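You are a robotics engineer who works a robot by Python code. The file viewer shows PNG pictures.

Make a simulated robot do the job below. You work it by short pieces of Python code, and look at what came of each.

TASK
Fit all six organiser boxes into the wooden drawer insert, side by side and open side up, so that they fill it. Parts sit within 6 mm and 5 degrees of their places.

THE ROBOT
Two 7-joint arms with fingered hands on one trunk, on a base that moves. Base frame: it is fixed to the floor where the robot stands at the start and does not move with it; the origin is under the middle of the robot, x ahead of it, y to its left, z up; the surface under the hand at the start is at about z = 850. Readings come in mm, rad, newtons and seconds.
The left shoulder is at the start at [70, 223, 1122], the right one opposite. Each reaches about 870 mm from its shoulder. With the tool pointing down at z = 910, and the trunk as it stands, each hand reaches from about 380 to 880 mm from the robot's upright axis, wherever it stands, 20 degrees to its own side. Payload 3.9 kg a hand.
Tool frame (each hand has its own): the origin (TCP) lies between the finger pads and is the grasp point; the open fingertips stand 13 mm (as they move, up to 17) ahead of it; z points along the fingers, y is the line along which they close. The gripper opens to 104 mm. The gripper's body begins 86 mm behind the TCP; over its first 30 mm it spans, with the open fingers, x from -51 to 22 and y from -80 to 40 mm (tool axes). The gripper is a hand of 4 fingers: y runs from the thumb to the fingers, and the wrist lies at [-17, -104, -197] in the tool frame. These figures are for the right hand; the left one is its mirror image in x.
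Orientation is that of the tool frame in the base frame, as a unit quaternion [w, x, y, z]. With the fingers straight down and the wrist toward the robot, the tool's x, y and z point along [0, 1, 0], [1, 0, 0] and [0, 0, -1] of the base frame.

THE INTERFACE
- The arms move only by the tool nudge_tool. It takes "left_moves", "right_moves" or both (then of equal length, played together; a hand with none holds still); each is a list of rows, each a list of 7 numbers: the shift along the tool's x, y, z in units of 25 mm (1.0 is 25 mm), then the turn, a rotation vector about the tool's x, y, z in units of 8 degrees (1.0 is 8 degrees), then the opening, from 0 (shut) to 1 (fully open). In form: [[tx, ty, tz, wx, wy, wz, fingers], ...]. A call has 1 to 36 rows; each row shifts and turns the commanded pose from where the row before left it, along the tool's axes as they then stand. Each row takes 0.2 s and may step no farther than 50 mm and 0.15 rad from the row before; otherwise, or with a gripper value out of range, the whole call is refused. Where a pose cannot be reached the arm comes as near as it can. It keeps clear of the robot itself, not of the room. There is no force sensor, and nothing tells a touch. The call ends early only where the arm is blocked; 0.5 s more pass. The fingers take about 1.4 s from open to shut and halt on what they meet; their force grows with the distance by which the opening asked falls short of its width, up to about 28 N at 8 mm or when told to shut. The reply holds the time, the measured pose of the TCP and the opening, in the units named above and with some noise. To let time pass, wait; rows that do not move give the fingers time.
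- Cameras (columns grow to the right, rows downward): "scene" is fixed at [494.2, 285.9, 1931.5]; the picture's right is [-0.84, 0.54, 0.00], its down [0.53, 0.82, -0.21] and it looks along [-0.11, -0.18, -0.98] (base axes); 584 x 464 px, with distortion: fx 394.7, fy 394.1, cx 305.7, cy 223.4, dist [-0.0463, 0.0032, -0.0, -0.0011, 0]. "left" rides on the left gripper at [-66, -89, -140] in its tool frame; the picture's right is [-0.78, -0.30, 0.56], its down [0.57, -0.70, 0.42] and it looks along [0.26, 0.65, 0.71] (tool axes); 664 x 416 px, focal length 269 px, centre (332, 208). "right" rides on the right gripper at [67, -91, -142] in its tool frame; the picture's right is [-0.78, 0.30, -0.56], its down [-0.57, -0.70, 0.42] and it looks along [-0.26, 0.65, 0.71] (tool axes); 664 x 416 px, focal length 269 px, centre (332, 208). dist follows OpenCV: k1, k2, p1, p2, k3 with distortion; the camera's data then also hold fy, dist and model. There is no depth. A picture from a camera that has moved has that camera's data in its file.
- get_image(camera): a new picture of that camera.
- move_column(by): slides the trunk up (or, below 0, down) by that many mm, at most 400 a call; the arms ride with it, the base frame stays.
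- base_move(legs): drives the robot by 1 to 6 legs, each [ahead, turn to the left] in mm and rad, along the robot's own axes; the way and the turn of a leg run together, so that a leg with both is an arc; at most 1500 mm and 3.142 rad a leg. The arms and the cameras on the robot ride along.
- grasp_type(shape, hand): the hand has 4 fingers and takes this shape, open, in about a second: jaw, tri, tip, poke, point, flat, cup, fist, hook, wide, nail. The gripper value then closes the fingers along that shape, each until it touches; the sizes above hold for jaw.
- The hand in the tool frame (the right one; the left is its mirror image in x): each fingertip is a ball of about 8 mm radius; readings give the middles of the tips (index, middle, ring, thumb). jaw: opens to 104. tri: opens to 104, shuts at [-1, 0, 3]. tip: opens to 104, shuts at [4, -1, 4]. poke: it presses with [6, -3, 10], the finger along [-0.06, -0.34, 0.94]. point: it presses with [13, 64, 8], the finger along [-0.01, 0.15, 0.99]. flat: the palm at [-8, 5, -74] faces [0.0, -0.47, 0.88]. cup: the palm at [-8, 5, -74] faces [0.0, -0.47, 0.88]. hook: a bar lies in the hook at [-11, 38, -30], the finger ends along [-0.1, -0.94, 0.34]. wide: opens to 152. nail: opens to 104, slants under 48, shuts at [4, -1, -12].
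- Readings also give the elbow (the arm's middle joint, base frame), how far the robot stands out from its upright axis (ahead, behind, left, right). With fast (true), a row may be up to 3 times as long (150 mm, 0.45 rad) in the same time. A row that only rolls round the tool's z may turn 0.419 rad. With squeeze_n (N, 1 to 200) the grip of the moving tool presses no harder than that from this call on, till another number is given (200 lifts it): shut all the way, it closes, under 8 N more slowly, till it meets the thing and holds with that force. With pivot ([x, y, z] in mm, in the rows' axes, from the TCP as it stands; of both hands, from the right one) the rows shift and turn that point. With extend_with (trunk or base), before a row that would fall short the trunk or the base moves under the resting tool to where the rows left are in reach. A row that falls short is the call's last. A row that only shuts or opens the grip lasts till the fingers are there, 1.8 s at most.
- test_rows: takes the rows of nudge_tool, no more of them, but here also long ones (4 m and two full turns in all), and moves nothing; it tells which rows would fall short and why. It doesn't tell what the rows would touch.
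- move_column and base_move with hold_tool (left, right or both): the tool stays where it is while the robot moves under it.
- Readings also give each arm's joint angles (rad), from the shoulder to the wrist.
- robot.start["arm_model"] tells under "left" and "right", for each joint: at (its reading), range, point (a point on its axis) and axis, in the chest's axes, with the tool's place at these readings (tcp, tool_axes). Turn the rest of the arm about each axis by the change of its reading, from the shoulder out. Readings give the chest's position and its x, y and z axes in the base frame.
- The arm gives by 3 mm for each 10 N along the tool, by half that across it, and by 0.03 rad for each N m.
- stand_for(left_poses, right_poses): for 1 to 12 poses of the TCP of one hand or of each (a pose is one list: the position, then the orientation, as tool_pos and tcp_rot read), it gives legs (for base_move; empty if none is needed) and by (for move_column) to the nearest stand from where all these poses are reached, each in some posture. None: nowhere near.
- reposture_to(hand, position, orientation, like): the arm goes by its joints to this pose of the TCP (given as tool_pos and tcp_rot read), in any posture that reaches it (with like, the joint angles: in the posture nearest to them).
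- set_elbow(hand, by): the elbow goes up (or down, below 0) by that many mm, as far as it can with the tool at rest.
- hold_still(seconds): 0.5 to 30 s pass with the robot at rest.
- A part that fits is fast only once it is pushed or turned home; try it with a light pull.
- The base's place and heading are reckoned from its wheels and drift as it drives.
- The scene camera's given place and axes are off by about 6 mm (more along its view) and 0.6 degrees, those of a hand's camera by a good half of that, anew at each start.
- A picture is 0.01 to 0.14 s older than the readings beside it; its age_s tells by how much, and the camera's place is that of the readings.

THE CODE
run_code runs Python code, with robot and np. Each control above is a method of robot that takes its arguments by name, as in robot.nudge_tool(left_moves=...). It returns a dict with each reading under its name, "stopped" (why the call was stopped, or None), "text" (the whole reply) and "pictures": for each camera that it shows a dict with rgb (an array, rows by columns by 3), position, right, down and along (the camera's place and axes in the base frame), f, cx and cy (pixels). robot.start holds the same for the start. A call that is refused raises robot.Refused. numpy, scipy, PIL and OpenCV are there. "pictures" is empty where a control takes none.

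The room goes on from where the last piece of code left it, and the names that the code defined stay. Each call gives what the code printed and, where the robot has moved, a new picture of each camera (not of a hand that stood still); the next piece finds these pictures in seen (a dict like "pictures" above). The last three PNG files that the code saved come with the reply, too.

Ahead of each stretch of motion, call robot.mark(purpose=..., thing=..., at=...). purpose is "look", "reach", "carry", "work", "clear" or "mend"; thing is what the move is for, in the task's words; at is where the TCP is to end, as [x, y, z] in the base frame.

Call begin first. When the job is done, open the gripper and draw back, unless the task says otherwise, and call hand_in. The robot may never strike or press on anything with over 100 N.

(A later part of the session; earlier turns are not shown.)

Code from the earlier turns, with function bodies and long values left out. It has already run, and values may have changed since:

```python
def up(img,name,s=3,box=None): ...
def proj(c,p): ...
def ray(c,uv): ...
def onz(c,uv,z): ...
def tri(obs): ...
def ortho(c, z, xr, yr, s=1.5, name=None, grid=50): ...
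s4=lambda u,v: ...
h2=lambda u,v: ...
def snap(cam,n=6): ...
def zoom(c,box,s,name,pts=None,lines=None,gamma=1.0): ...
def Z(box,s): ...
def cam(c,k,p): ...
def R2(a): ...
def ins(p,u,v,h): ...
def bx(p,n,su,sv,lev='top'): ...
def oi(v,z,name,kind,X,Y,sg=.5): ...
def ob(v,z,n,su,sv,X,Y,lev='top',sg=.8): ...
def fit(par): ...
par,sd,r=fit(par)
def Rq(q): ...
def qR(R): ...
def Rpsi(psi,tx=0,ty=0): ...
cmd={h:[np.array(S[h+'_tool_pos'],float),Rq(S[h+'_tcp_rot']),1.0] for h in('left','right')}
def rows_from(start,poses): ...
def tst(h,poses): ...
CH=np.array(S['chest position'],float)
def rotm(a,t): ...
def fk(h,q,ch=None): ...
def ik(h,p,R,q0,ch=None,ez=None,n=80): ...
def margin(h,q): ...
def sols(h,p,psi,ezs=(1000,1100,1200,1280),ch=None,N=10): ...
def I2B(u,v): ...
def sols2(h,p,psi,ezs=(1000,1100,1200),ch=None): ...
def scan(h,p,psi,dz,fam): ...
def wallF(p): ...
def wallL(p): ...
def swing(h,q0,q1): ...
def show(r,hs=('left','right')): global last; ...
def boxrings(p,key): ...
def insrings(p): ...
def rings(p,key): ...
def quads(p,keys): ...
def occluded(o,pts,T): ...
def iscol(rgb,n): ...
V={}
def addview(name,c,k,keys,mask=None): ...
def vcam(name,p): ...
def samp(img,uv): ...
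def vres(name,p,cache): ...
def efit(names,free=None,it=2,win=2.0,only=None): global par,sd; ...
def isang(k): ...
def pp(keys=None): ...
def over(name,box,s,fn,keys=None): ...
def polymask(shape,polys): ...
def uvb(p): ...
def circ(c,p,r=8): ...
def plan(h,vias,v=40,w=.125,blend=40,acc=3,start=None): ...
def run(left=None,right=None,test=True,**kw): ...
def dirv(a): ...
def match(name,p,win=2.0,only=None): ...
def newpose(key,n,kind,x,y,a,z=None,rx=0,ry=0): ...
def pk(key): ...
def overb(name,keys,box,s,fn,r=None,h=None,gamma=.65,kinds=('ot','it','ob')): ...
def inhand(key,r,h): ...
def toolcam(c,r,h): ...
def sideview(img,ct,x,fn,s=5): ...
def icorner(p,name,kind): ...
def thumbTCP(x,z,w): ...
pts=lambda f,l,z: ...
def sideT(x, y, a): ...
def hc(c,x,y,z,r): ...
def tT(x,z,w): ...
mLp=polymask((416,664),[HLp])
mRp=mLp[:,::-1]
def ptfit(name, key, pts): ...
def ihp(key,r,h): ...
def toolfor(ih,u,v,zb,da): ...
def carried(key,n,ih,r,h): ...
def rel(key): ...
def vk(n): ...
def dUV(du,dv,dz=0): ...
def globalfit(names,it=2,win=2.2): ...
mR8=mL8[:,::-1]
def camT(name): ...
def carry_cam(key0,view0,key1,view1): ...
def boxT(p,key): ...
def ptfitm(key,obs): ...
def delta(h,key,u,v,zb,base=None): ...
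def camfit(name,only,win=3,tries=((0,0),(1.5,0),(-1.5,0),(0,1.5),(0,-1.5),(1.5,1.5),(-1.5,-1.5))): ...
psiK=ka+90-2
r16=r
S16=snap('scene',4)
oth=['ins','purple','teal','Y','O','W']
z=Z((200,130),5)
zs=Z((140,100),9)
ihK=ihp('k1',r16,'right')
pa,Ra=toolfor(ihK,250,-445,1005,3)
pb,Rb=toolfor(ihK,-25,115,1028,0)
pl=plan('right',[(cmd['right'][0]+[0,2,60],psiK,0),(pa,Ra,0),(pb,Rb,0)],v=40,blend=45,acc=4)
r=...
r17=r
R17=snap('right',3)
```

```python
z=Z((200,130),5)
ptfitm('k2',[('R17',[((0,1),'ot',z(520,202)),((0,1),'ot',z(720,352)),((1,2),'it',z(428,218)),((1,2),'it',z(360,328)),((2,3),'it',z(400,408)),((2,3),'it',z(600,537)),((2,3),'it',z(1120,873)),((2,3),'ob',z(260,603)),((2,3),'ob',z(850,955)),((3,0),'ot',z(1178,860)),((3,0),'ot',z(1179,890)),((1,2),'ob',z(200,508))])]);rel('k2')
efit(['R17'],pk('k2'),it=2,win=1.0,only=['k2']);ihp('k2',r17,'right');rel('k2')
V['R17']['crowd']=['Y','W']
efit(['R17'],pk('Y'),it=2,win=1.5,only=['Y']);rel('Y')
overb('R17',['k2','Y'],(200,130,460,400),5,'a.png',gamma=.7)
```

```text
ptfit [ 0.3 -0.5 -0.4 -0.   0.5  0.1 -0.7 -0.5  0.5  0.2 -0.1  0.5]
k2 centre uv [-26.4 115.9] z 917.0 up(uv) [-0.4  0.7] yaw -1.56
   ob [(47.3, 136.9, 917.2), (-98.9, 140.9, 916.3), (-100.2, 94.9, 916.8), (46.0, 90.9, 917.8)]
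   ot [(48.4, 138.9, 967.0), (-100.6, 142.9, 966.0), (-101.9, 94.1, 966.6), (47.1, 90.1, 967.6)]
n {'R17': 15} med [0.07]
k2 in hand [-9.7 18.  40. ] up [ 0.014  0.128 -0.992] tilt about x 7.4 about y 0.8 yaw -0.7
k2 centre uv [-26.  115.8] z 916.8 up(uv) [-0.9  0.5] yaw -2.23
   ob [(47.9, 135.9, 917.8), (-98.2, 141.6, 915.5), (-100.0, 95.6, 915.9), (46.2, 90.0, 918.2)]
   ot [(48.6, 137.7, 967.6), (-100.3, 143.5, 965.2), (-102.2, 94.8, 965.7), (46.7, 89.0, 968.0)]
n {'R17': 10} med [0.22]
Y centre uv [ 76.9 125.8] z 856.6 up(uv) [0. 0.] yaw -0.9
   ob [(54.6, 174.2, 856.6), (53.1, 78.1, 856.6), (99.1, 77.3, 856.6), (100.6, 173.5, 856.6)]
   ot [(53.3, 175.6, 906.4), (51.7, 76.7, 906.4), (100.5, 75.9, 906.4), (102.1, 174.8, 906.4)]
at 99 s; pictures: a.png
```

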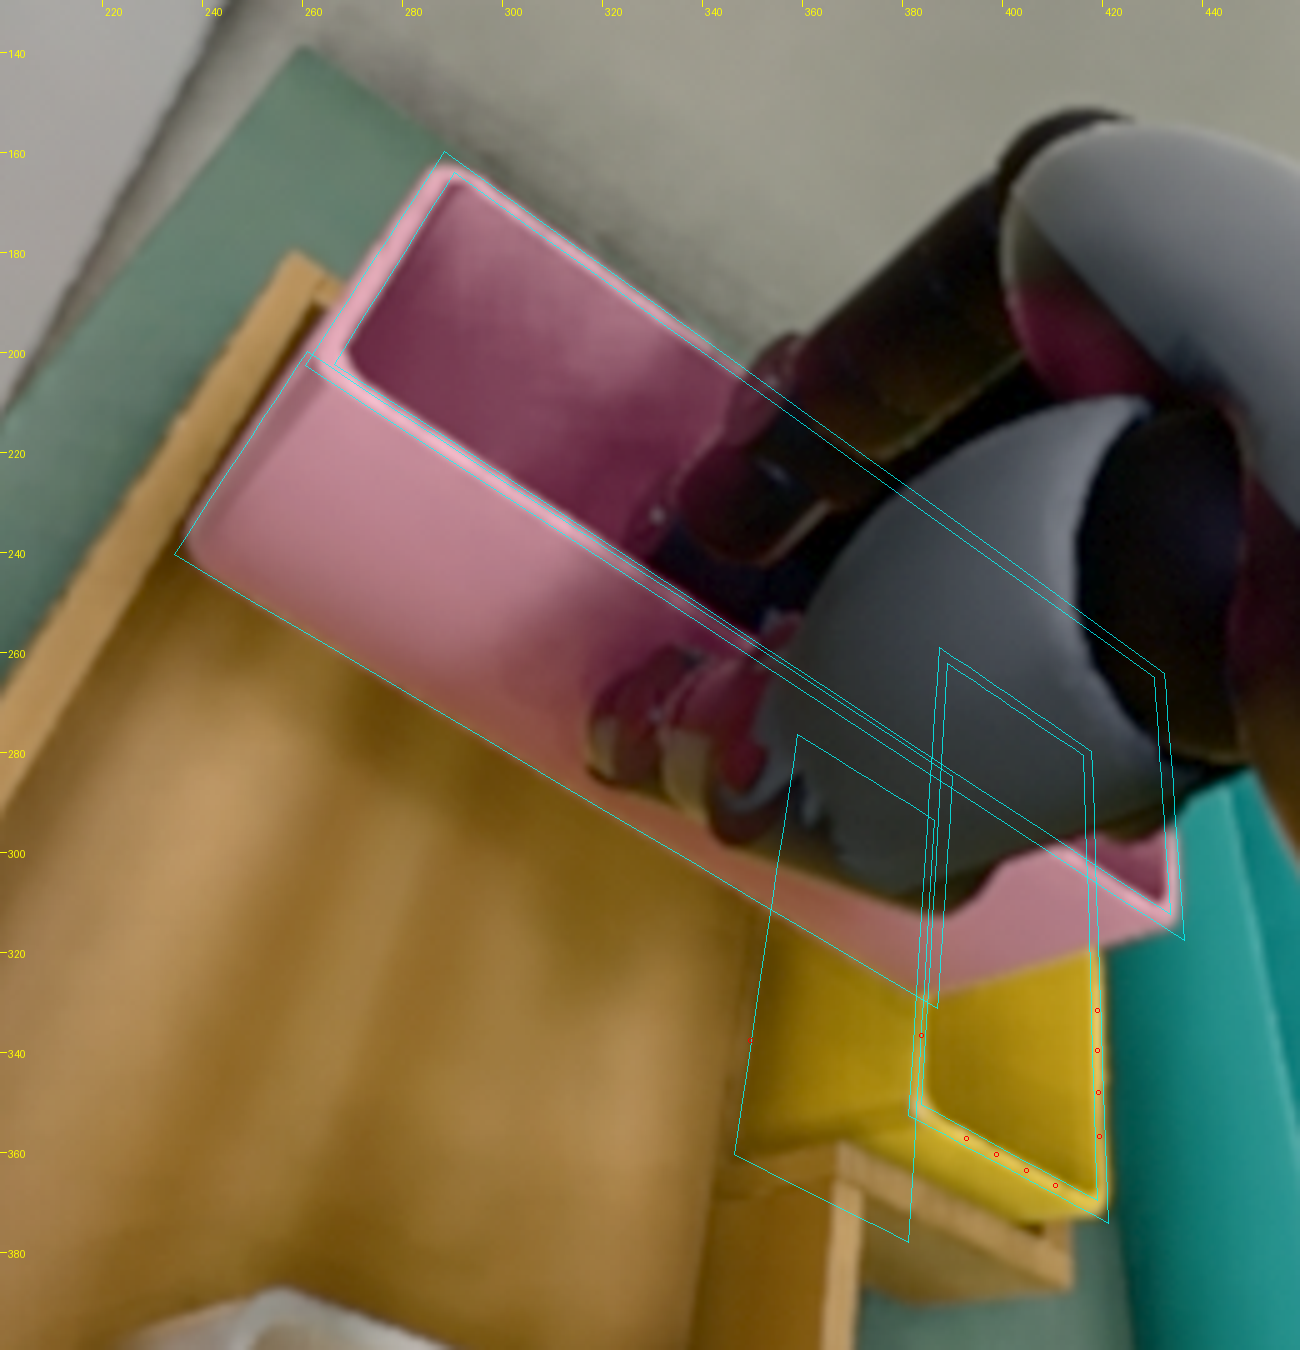

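```python
for k in ['Y','O','W','k2']: rel(k)
print(r17['right_tool_pos'],r17['right_fingertips'],r17['right_grip_width'])
overb('R17',['k2','ins','Y','W'],(0,0,664,416),2,'a.png',r17,'right')
```

```text
Y centre uv [ 76.9 125.8] z 856.6 up(uv) [0. 0.] yaw -0.9
   ob [(54.6, 174.2, 856.6), (53.1, 78.1, 856.6), (99.1, 77.3, 856.6), (100.6, 173.5, 856.6)]
   ot [(53.3, 175.6, 906.4), (51.7, 76.7, 906.4), (100.5, 75.9, 906.4), (102.1, 174.8, 906.4)]
O centre uv [  -0.7 -152.4] z 856.6 up(uv) [0. 0.] yaw 0.01
   ob [(97.5, -129.4, 856.6), (-98.9, -129.4, 856.6), (-98.8, -175.4, 856.6), (97.5, -175.4, 856.6)]
   ot [(98.9, -128.0, 906.4), (-100.3, -128.0, 906.4), (-100.3, -176.9, 906.4), (99.0, -176.8, 906.4)]
W centre uv [ 25.8 -52.5] z 856.6 up(uv) [0. 0.] yaw 0.0
   ob [(98.9, 20.6, 856.6), (-47.3, 20.6, 856.6), (-47.3, -125.6, 856.6), (98.9, -125.6, 856.6)]
   ot [(100.3, 22.0, 906.4), (-48.7, 22.0, 906.4), (-48.7, -127.0, 906.4), (100.3, -127.0, 906.4)]
k2 centre uv [-26.  115.8] z 916.8 up(uv) [-0.9  0.5] yaw -2.23
   ob [(47.9, 135.9, 917.8), (-98.2, 141.6, 915.5), (-100.0, 95.6, 915.9), (46.2, 90.0, 918.2)]
   ot [(48.6, 137.7, 967.6), (-100.3, 143.5, 965.2), (-102.2, 94.8, 965.7), (46.7, 89.0, 968.0)]
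[386.2, 357.9, 954.4] [[7.0, 5.6, 3.8], [-11.3, 6.8, 2.7], [-29.6, -4.1, -64.3], [-0.7, -7.3, 2.6]] 0.0
at 99 s; pictures: a.png
```

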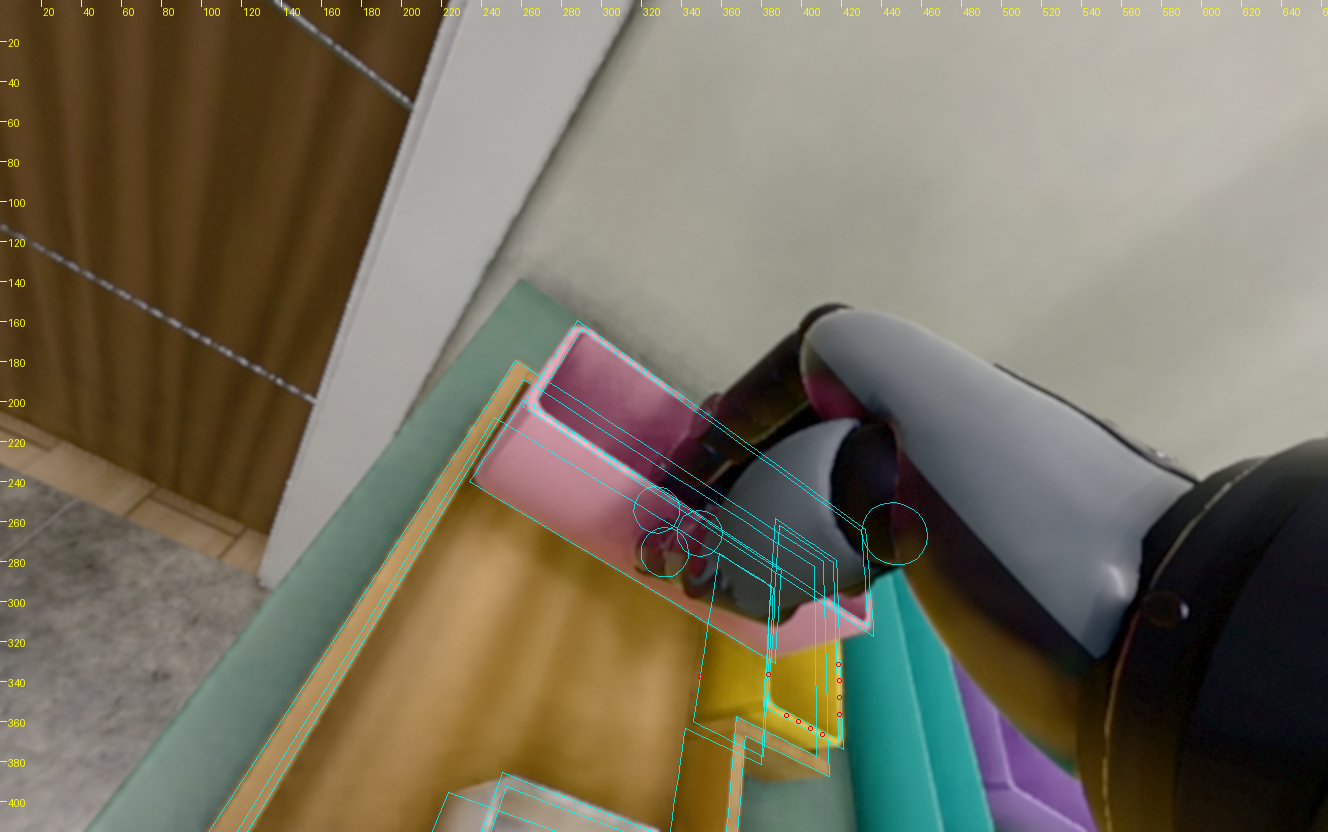

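```python
p1=delta('right','k2',-24.4,141,912);p2=delta('right','k2',-24.4,143,880)
robot.mark(purpose='carry',thing='pink organiser box',at=p2[0].tolist())
P=plan('right',[p1,p2],v=16,blend=8,acc=2)
r18=run(right=P)
c=snap('right');addview('R18',c,'R',['ins','Y','W','teal','purple'],V['R17']['mask']);V['R18']['crowd']=['k3']
carry_cam('k2','R17','k3','R18')
camfit('R18',['ins','Y','W'])
carry_cam('k2','R17','k3','R18');rel('k3')
overb('R18',['k3','ins','Y','W'],(180,140,480,416),4,'a.png',r18,'right')
```

```text
stopped None t 100.6 chest [0.5, -0.9, 1145.5]
right [397.7 383.2 917. ] err [-1.9  1.4  0.2] [0.09 0.01 0.32] grip 0.0 q [1.559, -0.052, -1.428, 1.381, 1.058, -0.737, 0.653] elbow [353.3, -97.5, 1129.1]
tips [[7.0, 5.6, 3.8], [-11.3, 6.8, 2.7], [-29.6, -4.1, -64.3], [-0.7, -7.3, 2.6]]
right [0. 0. 0.] [0. 0. 0.]
camfit 25 of 29
R18_0 -0.12±0.37 | R18_1 -0.83±0.41 | R18_2 0.87±0.45 | R18_3 0.27±0.09 | R18_4 -0.09±0.08 | R18_5 -0.01±0.11
k3 centre uv [-25.6 143.9] z 880.3 up(uv) [0.2 0.2] yaw 0.13
   ob [(47.5, 167.1, 879.9), (-98.8, 166.8, 880.5), (-98.6, 120.8, 880.7), (47.6, 121.1, 880.1)]
   ot [(49.1, 168.7, 929.7), (-100.0, 168.3, 930.3), (-99.8, 119.5, 930.5), (49.2, 119.9, 929.9)]
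at 101 s; pictures: scene, right, a.png
```

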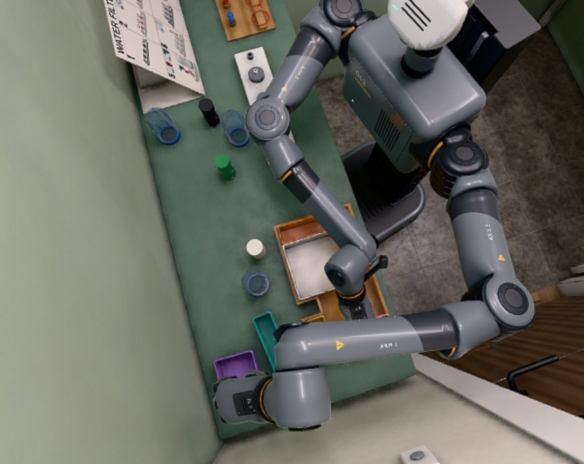

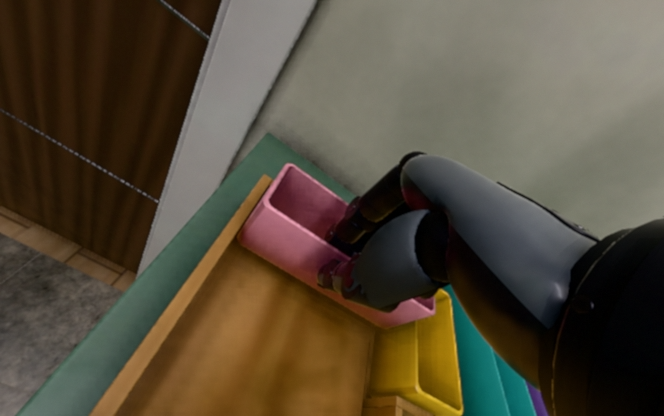

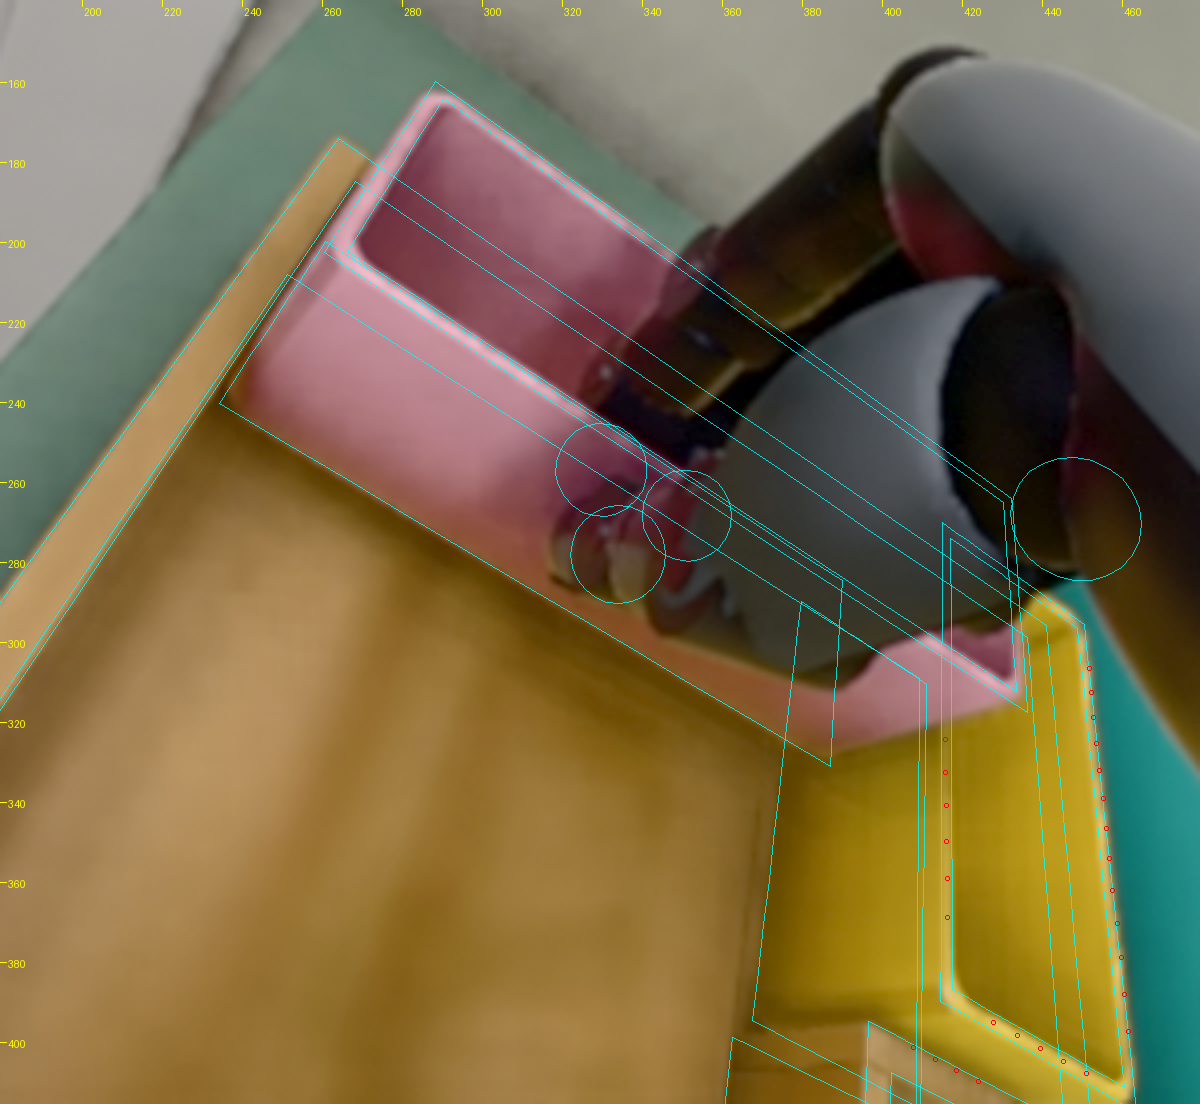

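```python
p1=delta('right','k3',-25.0,151.6,863);p2=delta('right','k3',-25.0,152.2,856.3)
robot.mark(purpose='carry',thing='pink organiser box',at=p2[0].tolist())
P=plan('right',[p1,p2],v=9,blend=5,acc=2)
r19=run(right=P)
c=snap('right');addview('R19',c,'R',['ins','Y','W','teal','purple'],V['R17']['mask']);V['R19']['crowd']=['k4']
carry_cam('k3','R18','k4','R19')
camfit('R19',['ins','Y','W'])
carry_cam('k3','R18','k4','R19');rel('k4')
overb('R19',['k4','ins','Y','W'],(180,140,480,416),4,'a.png',r19,'right')
```

```text
stopped None t 101.7 chest [0.4, -0.8, 1146.8]
right [399.3 391.7 894.4] err [-2.8  2.1  1.7] [0.3  0.26 0.22] grip 0.0 q [1.62, -0.082, -1.545, 1.323, 1.082, -0.613, 0.723] elbow [348.6, -82.6, 1140.8]
tips [[7.0, 5.6, 3.8], [-11.3, 6.8, 2.7], [-29.6, -4.1, -64.3], [-0.7, -7.3, 2.6]]
right [5.68434189e-14 0.00000000e+00 1.13686838e-13] [5.55111512e-17 0.00000000e+00 1.11022302e-16]
camfit 23 of 23
R19_0 0.06±0.37 | R19_1 0.16±0.49 | R19_2 -0.02±0.48 | R19_3 -0.01±0.12 | R19_4 0.03±0.09 | R19_5 0.06±0.11
k4 centre uv [-25.2 149.6] z 856.8 up(uv) [ 0. -0.] yaw -0.03
   ob [(48.0, 172.6, 856.8), (-98.3, 172.6, 856.8), (-98.3, 126.6, 856.8), (48.0, 126.6, 856.8)]
   ot [(49.4, 173.9, 906.6), (-99.7, 174.0, 906.6), (-99.7, 125.2, 906.6), (49.4, 125.1, 906.6)]
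at 102 s; pictures: scene, right, a.png
```

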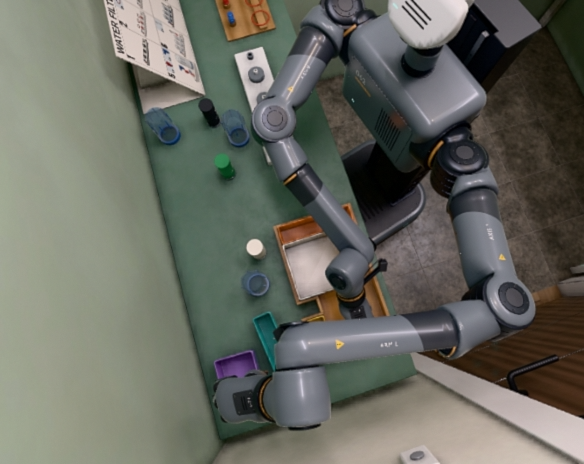

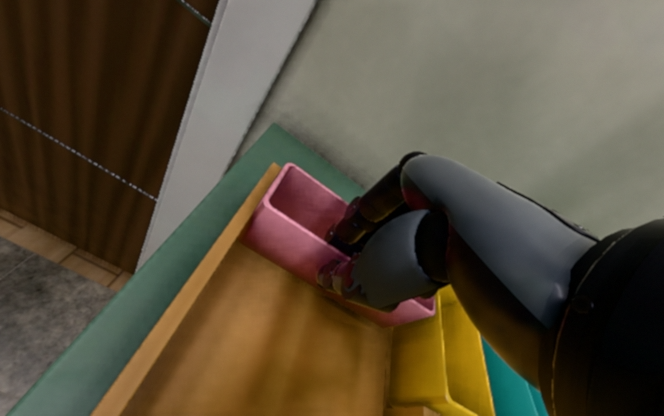

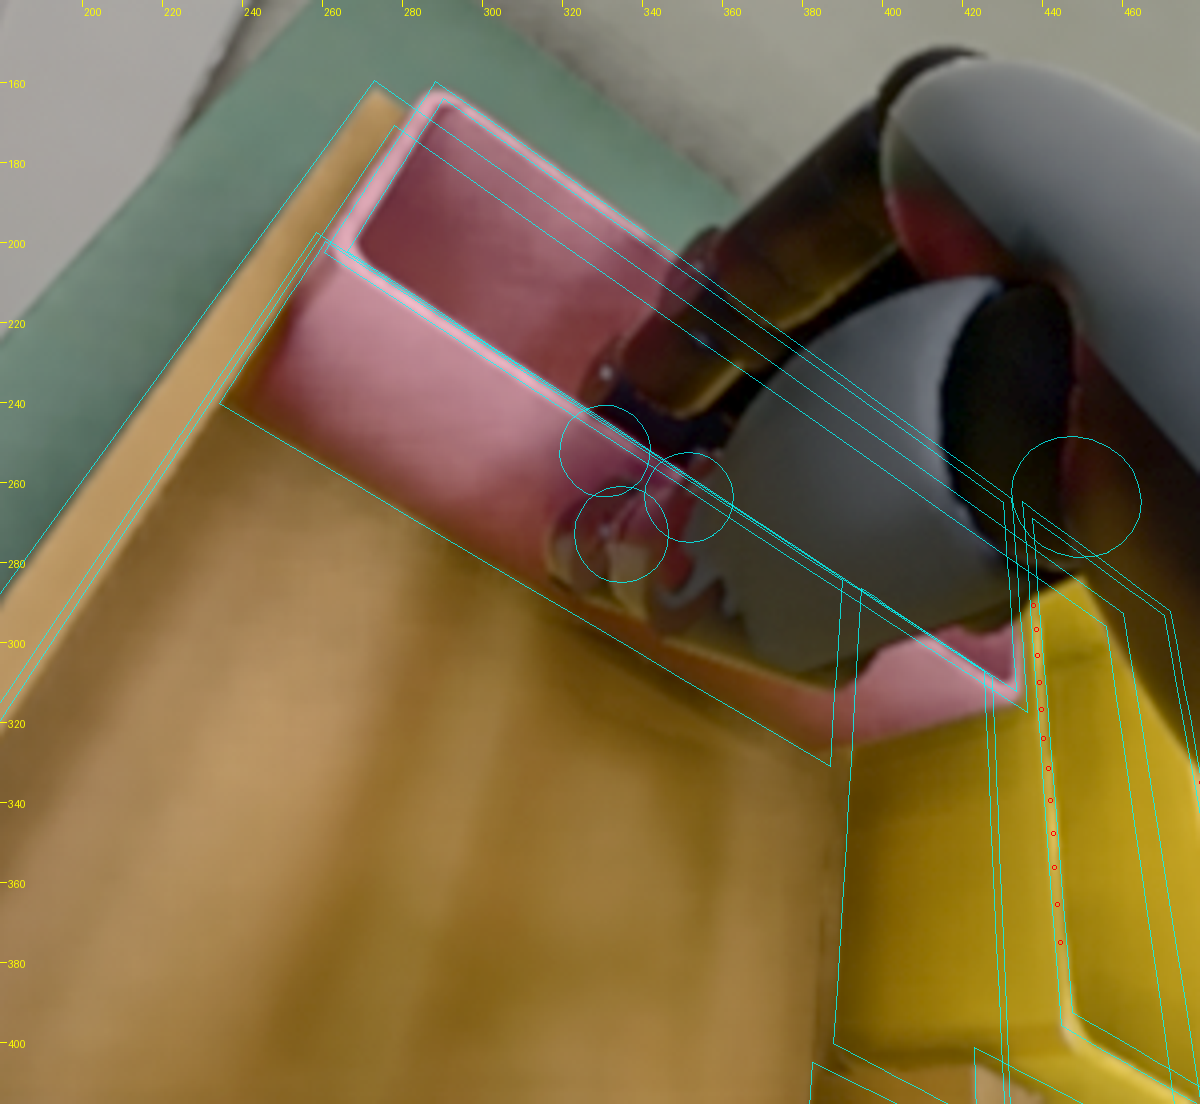

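```python
p0,R0,_=cmd['right']
park=np.array([385.,10,1040])
robot.mark(purpose='clear',thing='pink organiser box',at=park.tolist())
P=[(p0,R0,.2)]+plan('right',[(p0+[0,0,75],R0,.2),(park,70,.2)],v=42,blend=35,start=(p0,R0,.2))
print(len(P)); print(tst('right',P)['text'])
```

```text
14
every row is in reach
right fingertips at the last pose, as now bent (base frame): [[379.0, 20.0, 1035.0], [396.0, 15.0, 1036.0], [411.0, -2.0, 1104.0], [381.0, 5.0, 1036.0]]
at 102 s; pictures: scene
```

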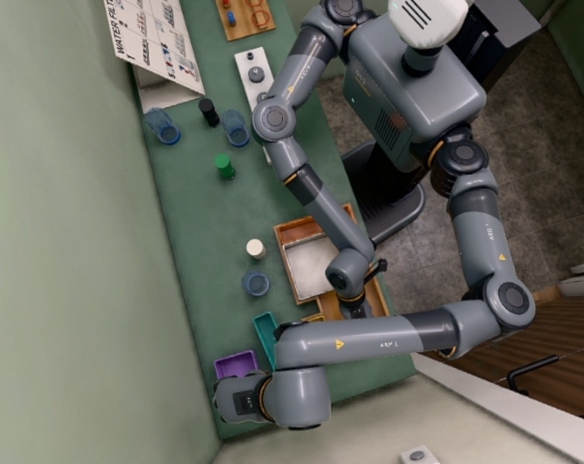

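```python
r20=run(right=P)
c=snap('right');cs=snap('scene')
newpose('K','pink','insert',*I2B(-25,151),par['k4a'])
addview('R20',c,'R',['ins','Y','W','O','K','teal','purple'],V['R17']['mask'])
camfit('R20',['ins','Y','W','O','teal','purple'])
overb('R20',['K','ins','Y','W','O','teal','purple'],(140,100,540,416),3,'a.png',r20,'right',kinds=('ot',))
```

```text
stopped None t 106.7 chest [0.6, -0.4, 1146.1]
right [ 385.    10.8 1038. ] err [ 0.   0.8 -2. ] [0.25 0.07 0.3 ] grip 19.3 q [1.222, 1.173, -0.88, 2.51, 1.52, -1.093, 0.421] elbow [287.0, -430.2, 1171.0]
tips [[7.7, 19.1, 4.1], [-10.7, 17.9, 4.4], [-30.3, -7.0, -54.1], [0.0, -19.4, 3.5]]
right [0. 0. 0.] [5.55111512e-17 1.11022302e-16 0.00000000e+00]
scene [0.00000000e+00 5.68434189e-14 0.00000000e+00] [0.00000000e+00 0.00000000e+00 1.11022302e-16]
camfit 118 of 156
R20_0 -0.20±0.43 | R20_1 0.23±0.37 | R20_2 0.22±0.37 | R20_3 -0.01±0.06 | R20_4 0.01±0.06 | R20_5 0.02±0.08
at 107 s; pictures: scene, right, a.png
```

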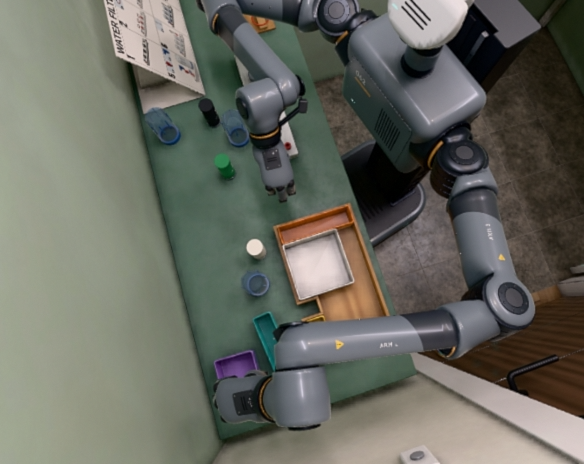

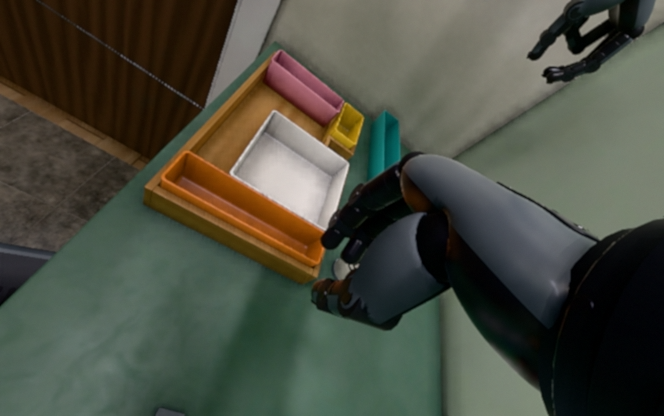

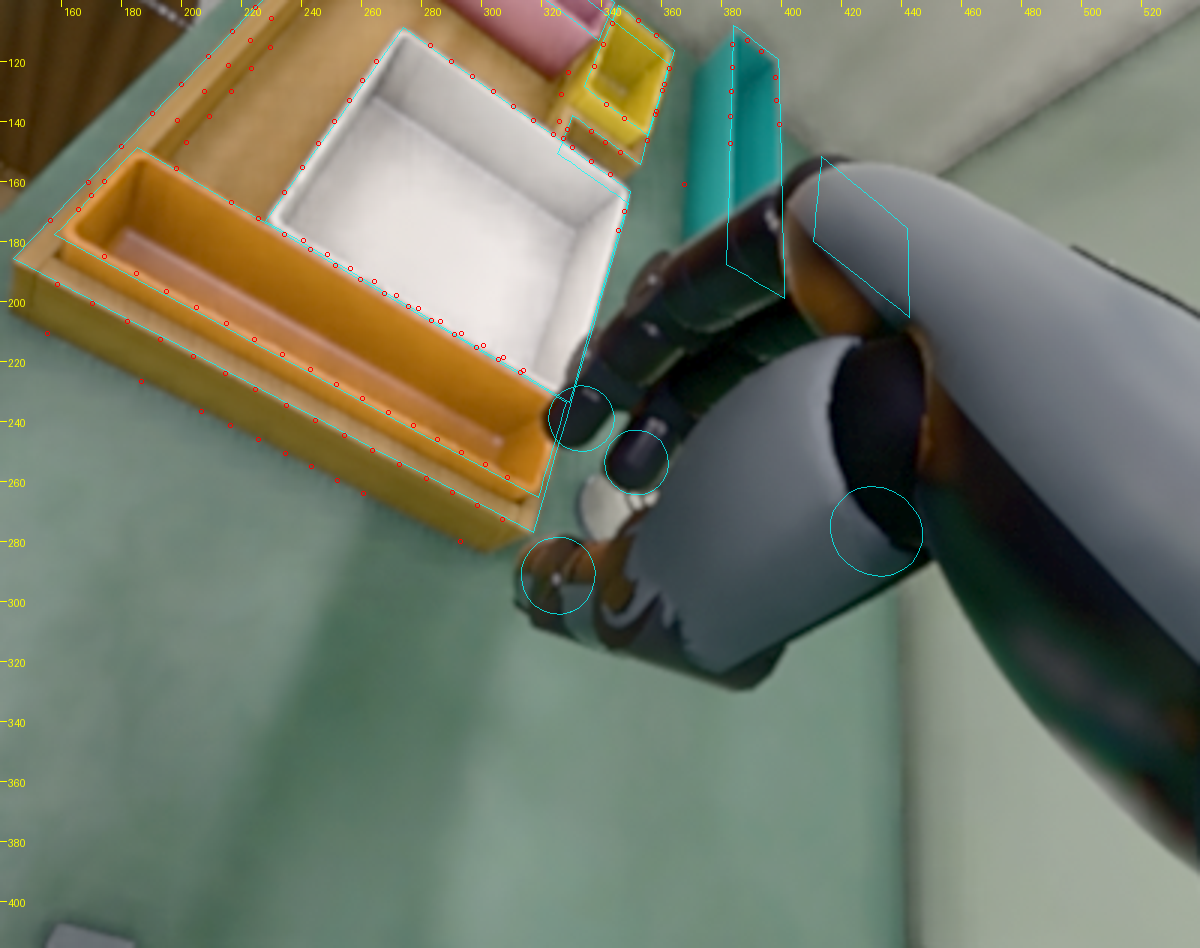

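```python
efit(['R20'],pk('K'),only=['K']);rel('K')
overb('R20',['K','ins','Y','W'],(230,30,390,170),7,'a.png',kinds=('ot','it','ob'))
print([j['range'] for j in robot.start['arm_model']['left']['joints']] if 'joints' in robot.start['arm_model']['left'] else robot.start['arm_model']['left'])
print(r20['left_joint angles'],r20['left_elbow'],r20['left_tool_pos'])
```

```text
n {'R20': 20} med [0.84]
K centre uv [-26.1 151.9] z 856.6 up(uv) [0. 0.] yaw -0.22
   ob [(47.1, 174.7, 856.6), (-99.1, 175.2, 856.6), (-99.3, 129.2, 856.6), (46.9, 128.7, 856.6)]
   ot [(48.5, 176.1, 906.4), (-100.5, 176.6, 906.4), (-100.7, 127.8, 906.4), (48.3, 127.2, 906.4)]
{'at': [0.00401, 1.83644, 0.70546, 2.21395, -1.37357, 1.48126, -2.34049], 'range': [[-1.15192, 2.96706], [-0.40143, 2.56563], [-2.56563, 2.56563], [0.03491, 2.51327], [-2.86234, 2.86234], [-2.00713, 2.00713], [-3.00197, 3.00197]], 'point': [[69.8, 153.5, 0.1], [69.9, 223.0, 0.1], [69.9, 306.7, 22.9], [92.5, 497.0, 94.7], [172.3, 438.9, 149.9], [277.7, 230.2, 203.4], [310.8, 230.2, 159.5]], 'axis': [[0.0, -0.9553, -0.2955], [1.0, -0.0012, 0.004], [-0.0001, -0.9649, -0.2626], [0.6516, 0.1991, -0.732], [-0.607, 0.7156, -0.3456], [0.5739, 0.6956, 0.4323], [-0.6018, 0.0002, 0.7986]], 'slides': [False, False, False, False, False, False, False], 'tcp': [382.1, 213.4, 6.9], 'tool_axes': [[0.0006, 1.0, 0.0001], [1.0, -0.0006, 0.0], [0.0, 0.0001, -1.0]]}
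[1.663, 1.445, -1.271, 1.532, 1.752, -1.197, 0.208] [231.7, 450.9, 1264.9] [657.4, 332.8, 1169.3]
at 107 s; pictures: a.png
```

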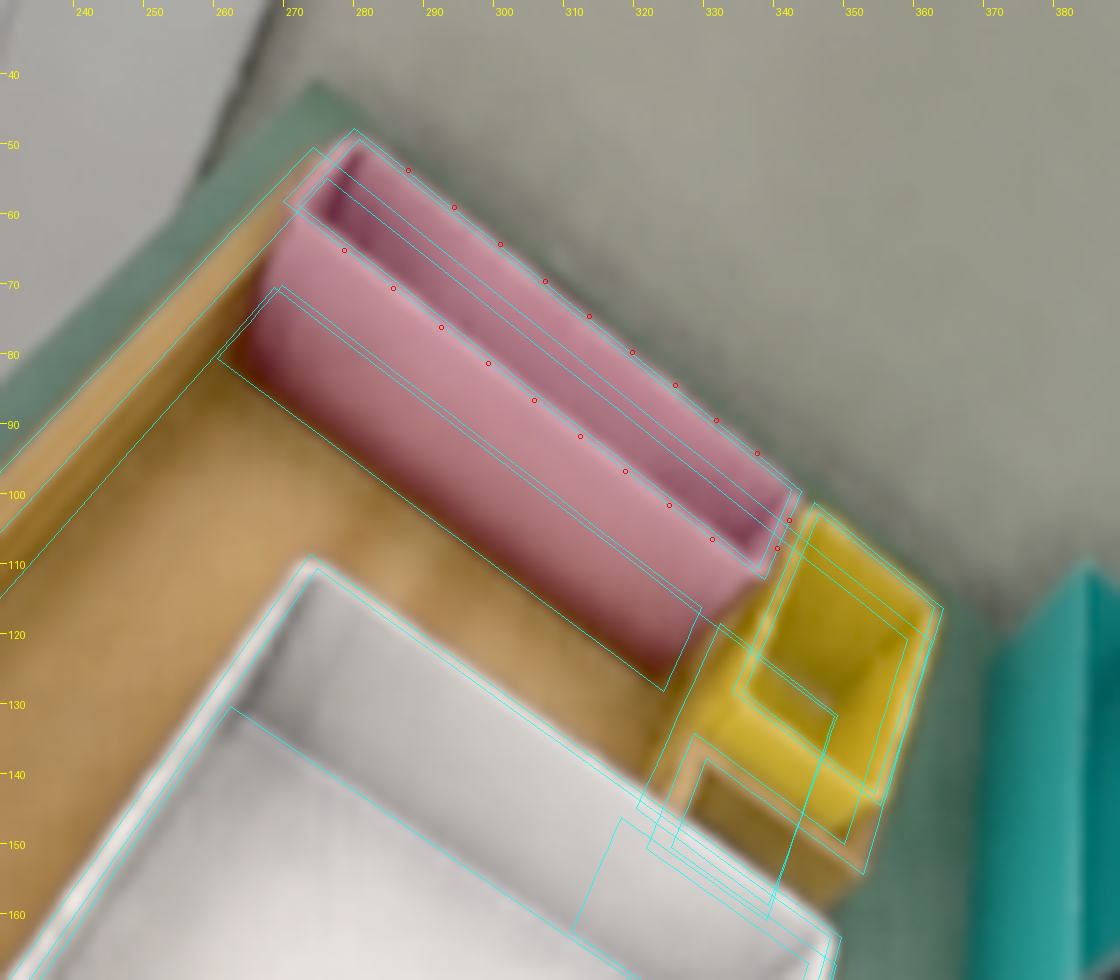

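```python
pp_=np.array([par['purplex'],par['purpley']]);pa=np.degrees(par['purplea']);tp=np.array([par['tealx'],par['tealy']]);ta=np.degrees(par['teala'])
print(pp_,pa,tp,ta,CH)
poses={'Ppick':(np.r_[pp_-48*dirv(-16.4)[:2],888],Rpsi(-16.4)),
'Pplace':(np.r_[I2B(-47,74.5),894],Rpsi(-15,6)),'Pplace-':(np.r_[I2B(-47,74.5),894],Rpsi(-15,-6)),
'Phover':(np.r_[I2B(-52,74.5),965],Rpsi(-15,6)),'Phover-':(np.r_[I2B(-52,74.5),965],Rpsi(-15,-6)),
'Tpick':(np.r_[tp-23*dirv(-8)[:2],893],Rpsi(-8)),
'Tplace':(np.r_[I2B(-98,0),902],Rpsi(-15,6)),'Tplace-':(np.r_[I2B(-98,0),902],Rpsi(-15,-6)),'Thover':(np.r_[I2B(-98,0),975],Rpsi(-15,6)),'Thover-':(np.r_[I2B(-98,0),975],Rpsi(-15,-6)),'Tout':(np.r_[I2B(-98,0),1000],Rpsi(-15,0))}
q0=r20['left_joint angles']
for dz in (180,220,250,280):
    ch=CH.copy();ch[2]=1122+dz
    print('dz',dz)
    for k,(p,R) in poses.items():
        q,e=ik('left',p,R,q0,ch);pts=fk('left',q,ch)[2]
        print('  ',k,round(e,3),q.round(2),'elbow',pts[3].round(),'wallv',uvb(pts[3]).round())
print(poses['Pplace'][1].as_matrix().round(2))
```

```text
[725.61696962 327.12045359] -16.395680338690994 [618.88121882 358.02955576] -8.054818023863163 [ 6.0000e-01 -0.0000e+00  1.1219e+03]
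dz 180
   Ppick 0.0 [ 1.08  1.1  -1.61  1.33  1.32 -0.33  0.4 ] elbow [ 284.  429. 1265.] wallv [-154.  137.]
   Pplace 0.0 [ 0.89  1.84 -1.95  2.21 -0.2  -0.28  1.69] elbow [ 108.  505. 1364.] wallv [-343.  165.]
   Pplace- 0.0 [ 1.45  1.79 -2.57  2.04 -1.25 -0.36  2.75] elbow [ 126.  501. 1376.] wallv [-325.  165.]
   Phover 0.0 [ 1.07  2.08 -1.99  2.46  0.35 -0.34  1.13] elbow [  54.  494. 1402.] wallv [-393.  140.]
   Phover- 0.001 [ 1.56  2.18 -2.57  2.26 -0.8  -0.12  2.07] elbow [  17.  492. 1381.] wallv [-428.  128.]
   Tpick 0.0 [ 0.9   1.37 -1.57  1.68  0.65 -0.35  1.09] elbow [ 216.  480. 1283.] wallv [-233.  168.]
   Tplace 0.0 [ 1.13  1.87 -2.37  2.41 -0.47 -0.49  1.84] elbow [  99.  504. 1372.] wallv [-352.  161.]
   Tplace- 0.0 [ 1.25  1.85 -2.57  2.3  -1.08 -0.58  2.39] elbow [ 104.  504. 1371.] wallv [-347.  162.]
   Thover 0.402 [ 0.92  2.22 -2.03  2.51 -0.05 -0.42  1.38] elbow [  20.  479. 1426.] wallv [-422.  116.]
   Thover- 0.028 [ 1.33  2.28 -2.56  2.51 -0.85 -0.3   1.94] elbow [ -14.  478. 1397.] wallv [-454.  107.]
   Tout 0.354 [ 0.76  2.34 -1.89  2.51 -0.5  -0.27  1.83] elbow [   5.  460. 1454.] wallv [-431.   94.]
dz 220
   Ppick 0.0 [ 1.05  1.   -1.67  1.21  1.36 -0.26  0.37] elbow [ 295.  413. 1285.] wallv [-139.  123.]
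   Pplace 0.0 [ 0.69  1.72 -1.79  2.08 -0.37 -0.28  1.85] elbow [ 125.  508. 1372.] wallv [-328.  172.]
   Pplace- 0.0 [ 1.29  1.62 -2.5   1.94 -1.23 -0.49  2.82] elbow [ 169.  496. 1393.] wallv [-283.  171.]
   Phover 0.0 [ 1.04  1.95 -2.06  2.32 -0.01 -0.29  1.48] elbow [  84.  502. 1424.] wallv [-365.  155.]
   Phover- 0.0 [ 1.52  1.97 -2.57  2.12 -1.25 -0.22  2.65] elbow [  76.  501. 1423.] wallv [-374.  152.]
   Tpick 0.0 [ 0.82  1.28 -1.55  1.57  0.55 -0.31  1.16] elbow [ 222.  472. 1294.] wallv [-225.  162.]
   Tplace 0.0 [ 0.96  1.72 -2.23  2.28 -0.58 -0.52  2.  ] elbow [ 131.  506. 1383.] wallv [-321.  171.]
   Tplace- 0.0 [ 1.19  1.63 -2.57  2.18 -1.07 -0.72  2.51] elbow [ 159.  500. 1384.] wallv [-293.  172.]
   Thover 0.032 [ 1.23  2.02 -2.43  2.51 -0.29 -0.47  1.59] elbow [  61.  499. 1428.] wallv [-387.  146.]
   Thover- 0.0 [ 1.3   2.04 -2.57  2.4  -1.04 -0.44  2.25] elbow [  51.  498. 1427.] wallv [-397.  143.]
   Tout 0.09 [ 1.32  2.18 -2.54  2.51 -0.5  -0.38  1.66] elbow [  15.  488. 1434.] wallv [-429.  124.]
dz 250
   Ppick 0.0 [ 1.04  0.92 -1.72  1.09  1.47 -0.2   0.28] elbow [ 304.  396. 1299.] wallv [-126.  110.]
   Pplace 0.0 [ 0.54  1.63 -1.66  1.98 -0.42 -0.29  1.88] elbow [ 129.  509. 1374.] wallv [-324.  173.]
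   Pplace- 0.0 [ 0.76  1.61 -1.95  1.87 -1.24 -0.42  2.73] elbow [ 146.  506. 1382.] wallv [-307.  174.]
   Phover 0.0 [ 0.93  1.85 -2.    2.21 -0.25 -0.27  1.73] elbow [ 106.  505. 1437.] wallv [-346.  164.]
   Phover- 0.0 [ 1.44  1.81 -2.57  2.05 -1.27 -0.35  2.76] elbow [ 120.  501. 1447.] wallv [-331.  164.]
   Tpick 0.0 [ 0.75  1.2  -1.5   1.47  0.49 -0.28  1.17] elbow [ 224.  464. 1299.] wallv [-221.  155.]
   Tplace 0.0 [ 0.81  1.63 -2.1   2.19 -0.61 -0.54  2.06] elbow [ 143.  506. 1387.] wallv [-310.  174.]
   Tplace- 0.0 [ 1.14  1.48 -2.57  2.08 -1.05 -0.8   2.58] elbow [ 192.  491. 1390.] wallv [-259.  173.]
   Thover 0.0 [ 1.14  1.88 -2.37  2.42 -0.45 -0.48  1.82] elbow [  96.  504. 1444.] wallv [-355.  160.]
   Thover- 0.0 [ 1.26  1.86 -2.57  2.31 -1.08 -0.57  2.38] elbow [ 100.  504. 1443.] wallv [-351.  161.]
   Tout 0.0 [ 1.32  2.02 -2.57  2.44 -0.71 -0.43  1.95] elbow [  59.  499. 1455.] wallv [-389.  146.]
dz 280
   Ppick 0.0 [ 1.02  0.82 -1.72  0.94  1.72 -0.19  0.04] elbow [ 312.  374. 1309.] wallv [-113.   90.]
   Pplace 0.0 [ 0.41  1.54 -1.54  1.89 -0.44 -0.28  1.87] elbow [ 128.  507. 1374.] wallv [-325.  172.]
   Pplace- 0.0 [ 0.29  1.53 -1.43  1.77 -1.27 -0.34  2.65] elbow [ 116.  509. 1368.] wallv [-337.  170.]
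   Phover 0.0 [ 0.77  1.76 -1.87  2.11 -0.39 -0.28  1.87] elbow [ 120.  508. 1444.] wallv [-332.  170.]
   Phover- 0.0 [ 1.37  1.66 -2.57  1.97 -1.25 -0.47  2.82] elbow [ 159.  497. 1462.] wallv [-292.  170.]
   Tpick 0.0 [ 0.69  1.12 -1.46  1.36  0.45 -0.25  1.16] elbow [ 225.  454. 1304.] wallv [-217.  145.]
   Tplace 0.0 [ 0.67  1.54 -1.97  2.09 -0.64 -0.54  2.08] elbow [ 147.  505. 1389.] wallv [-306.  174.]
   Tplace- 0.0 [ 1.02  1.4  -2.47  1.99 -1.04 -0.83  2.61] elbow [ 202.  487. 1392.] wallv [-248.  171.]
   Thover 0.0 [ 1.02  1.76 -2.28  2.32 -0.55 -0.51  1.97] elbow [ 123.  506. 1454.] wallv [-329.  169.]
   Thover- 0.0 [ 1.21  1.7  -2.57  2.22 -1.08 -0.68  2.47] elbow [ 142.  502. 1454.] wallv [-310.  170.]
   Tout 0.0 [ 1.29  1.85 -2.57  2.34 -0.83 -0.51  2.17] elbow [ 104.  503. 1473.] wallv [-347.  162.]
[[ 0.26  0.96 -0.1 ]
 [ 0.97 -0.26  0.03]
 [ 0.   -0.1  -0.99]]
at 107 s; pictures: none, as the robot has not moved
```

```python
robot.mark(purpose='reach',thing='purple organiser box',at=poses['Ppick'][0].tolist())
r21=robot.move_column(by=226,hold_tool='both');show(r21)
print(r21['text'][:600])
```

```text
stopped None t 110.6 chest [0.8, 0.2, 1369.0]
left [ 657.5  332.5 1169. ] err [-2.5  2.5 -1. ] [ 0.02  0.16 -0.02] grip 26.0 q [1.335, 1.459, -1.456, 1.735, 1.496, -0.712, 0.367] elbow [228.6, 472.2, 1429.1]
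right [ 384.7   11.6 1037. ] err [-0.3  1.6 -3. ] [0.25 0.07 0.42] grip 19.3 q [0.525, 0.864, -1.052, 2.346, 0.756, -1.051, 0.19] elbow [223.6, -413.4, 1204.9]
clock: 110.6
left_tool_pos: [657.5, 332.5, 1169.0]
left_tcp_rot: [-0.001, 0.801, 0.599, -0.001]
left_grip_width: 26.0
left_shape: tri
left_fingertips: [[-8.3, 19.5, 3.9], [11.0, 19.5, 4.4], [30.1, -7.4, -53.8], [-0.1, -21.8, 3.0]]
left_joint angles: [1.335, 1.459, -1.456, 1.735, 1.496, -0.712, 0.367]
left_elbow: [228.6, 472.2, 1429.1]
right_tool_pos: [384.7, 11.6, 1037.0]
right_tcp_rot: [-0.001, 0.17, 0.985, 0.002]
right_grip_width: 19.3
right_shape: tri
right_fingertips: [[7.7, 19.1, 4.1], [-10.7, 17.9, 4.4], [-30.3, -7.0, -54.1], [0.0, -19.4, 3.5]]
right_joint angles: [0.525, 0.864, -1.052,
at 111 s; pictures: scene
```

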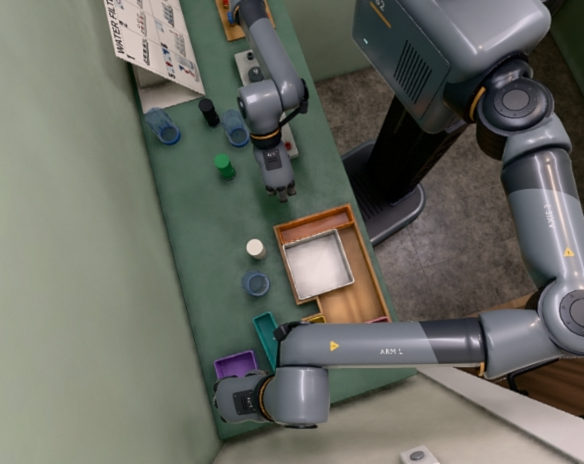

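```python
gp=np.r_[pp_-46.5*dirv(-16.4)[:2]-1.0*dirv(73.6)[:2],888]
robot.mark(purpose='reach',thing='purple organiser box',at=gp.tolist())
P=plan('left',[(gp+[0,0,90],-16.4,.21),(gp+[0,0,40],-16.4,.21)],v=42,blend=30)
r22=run(left=P)
c=snap('left');addview('L22',c,'L',['purple','teal','ins','Y'],mLp)
camfit('L22',['purple','teal'])
overb('L22',['purple','teal'],(180,130,480,400),4,'a.png',r22,'left')
```

```text
stopped None t 113.2 chest [1.0, 0.1, 1372.9]
left [678.6 341.7 928.6] err [-2.1  2.4  0.6] [ 0.02  0.16 -0.02] grip 21.6 q [1.002, 1.03, -1.562, 1.237, 1.323, -0.316, 0.344] elbow [285.3, 422.6, 1311.7]
tips [[-7.9, 18.6, 3.9], [10.4, 17.5, 4.6], [30.1, -7.4, -53.8], [0.3, -20.3, 3.3]]
left [0. 0. 0.] [0.00000000e+00 0.00000000e+00 1.11022302e-16]
camfit 60 of 67
L22_0 -0.20±0.36 | L22_1 1.10±0.31 | L22_2 -0.93±0.37 | L22_3 -0.13±0.09 | L22_4 -0.06±0.09 | L22_5 0.06±0.08
at 113 s; pictures: scene, left, a.png
```

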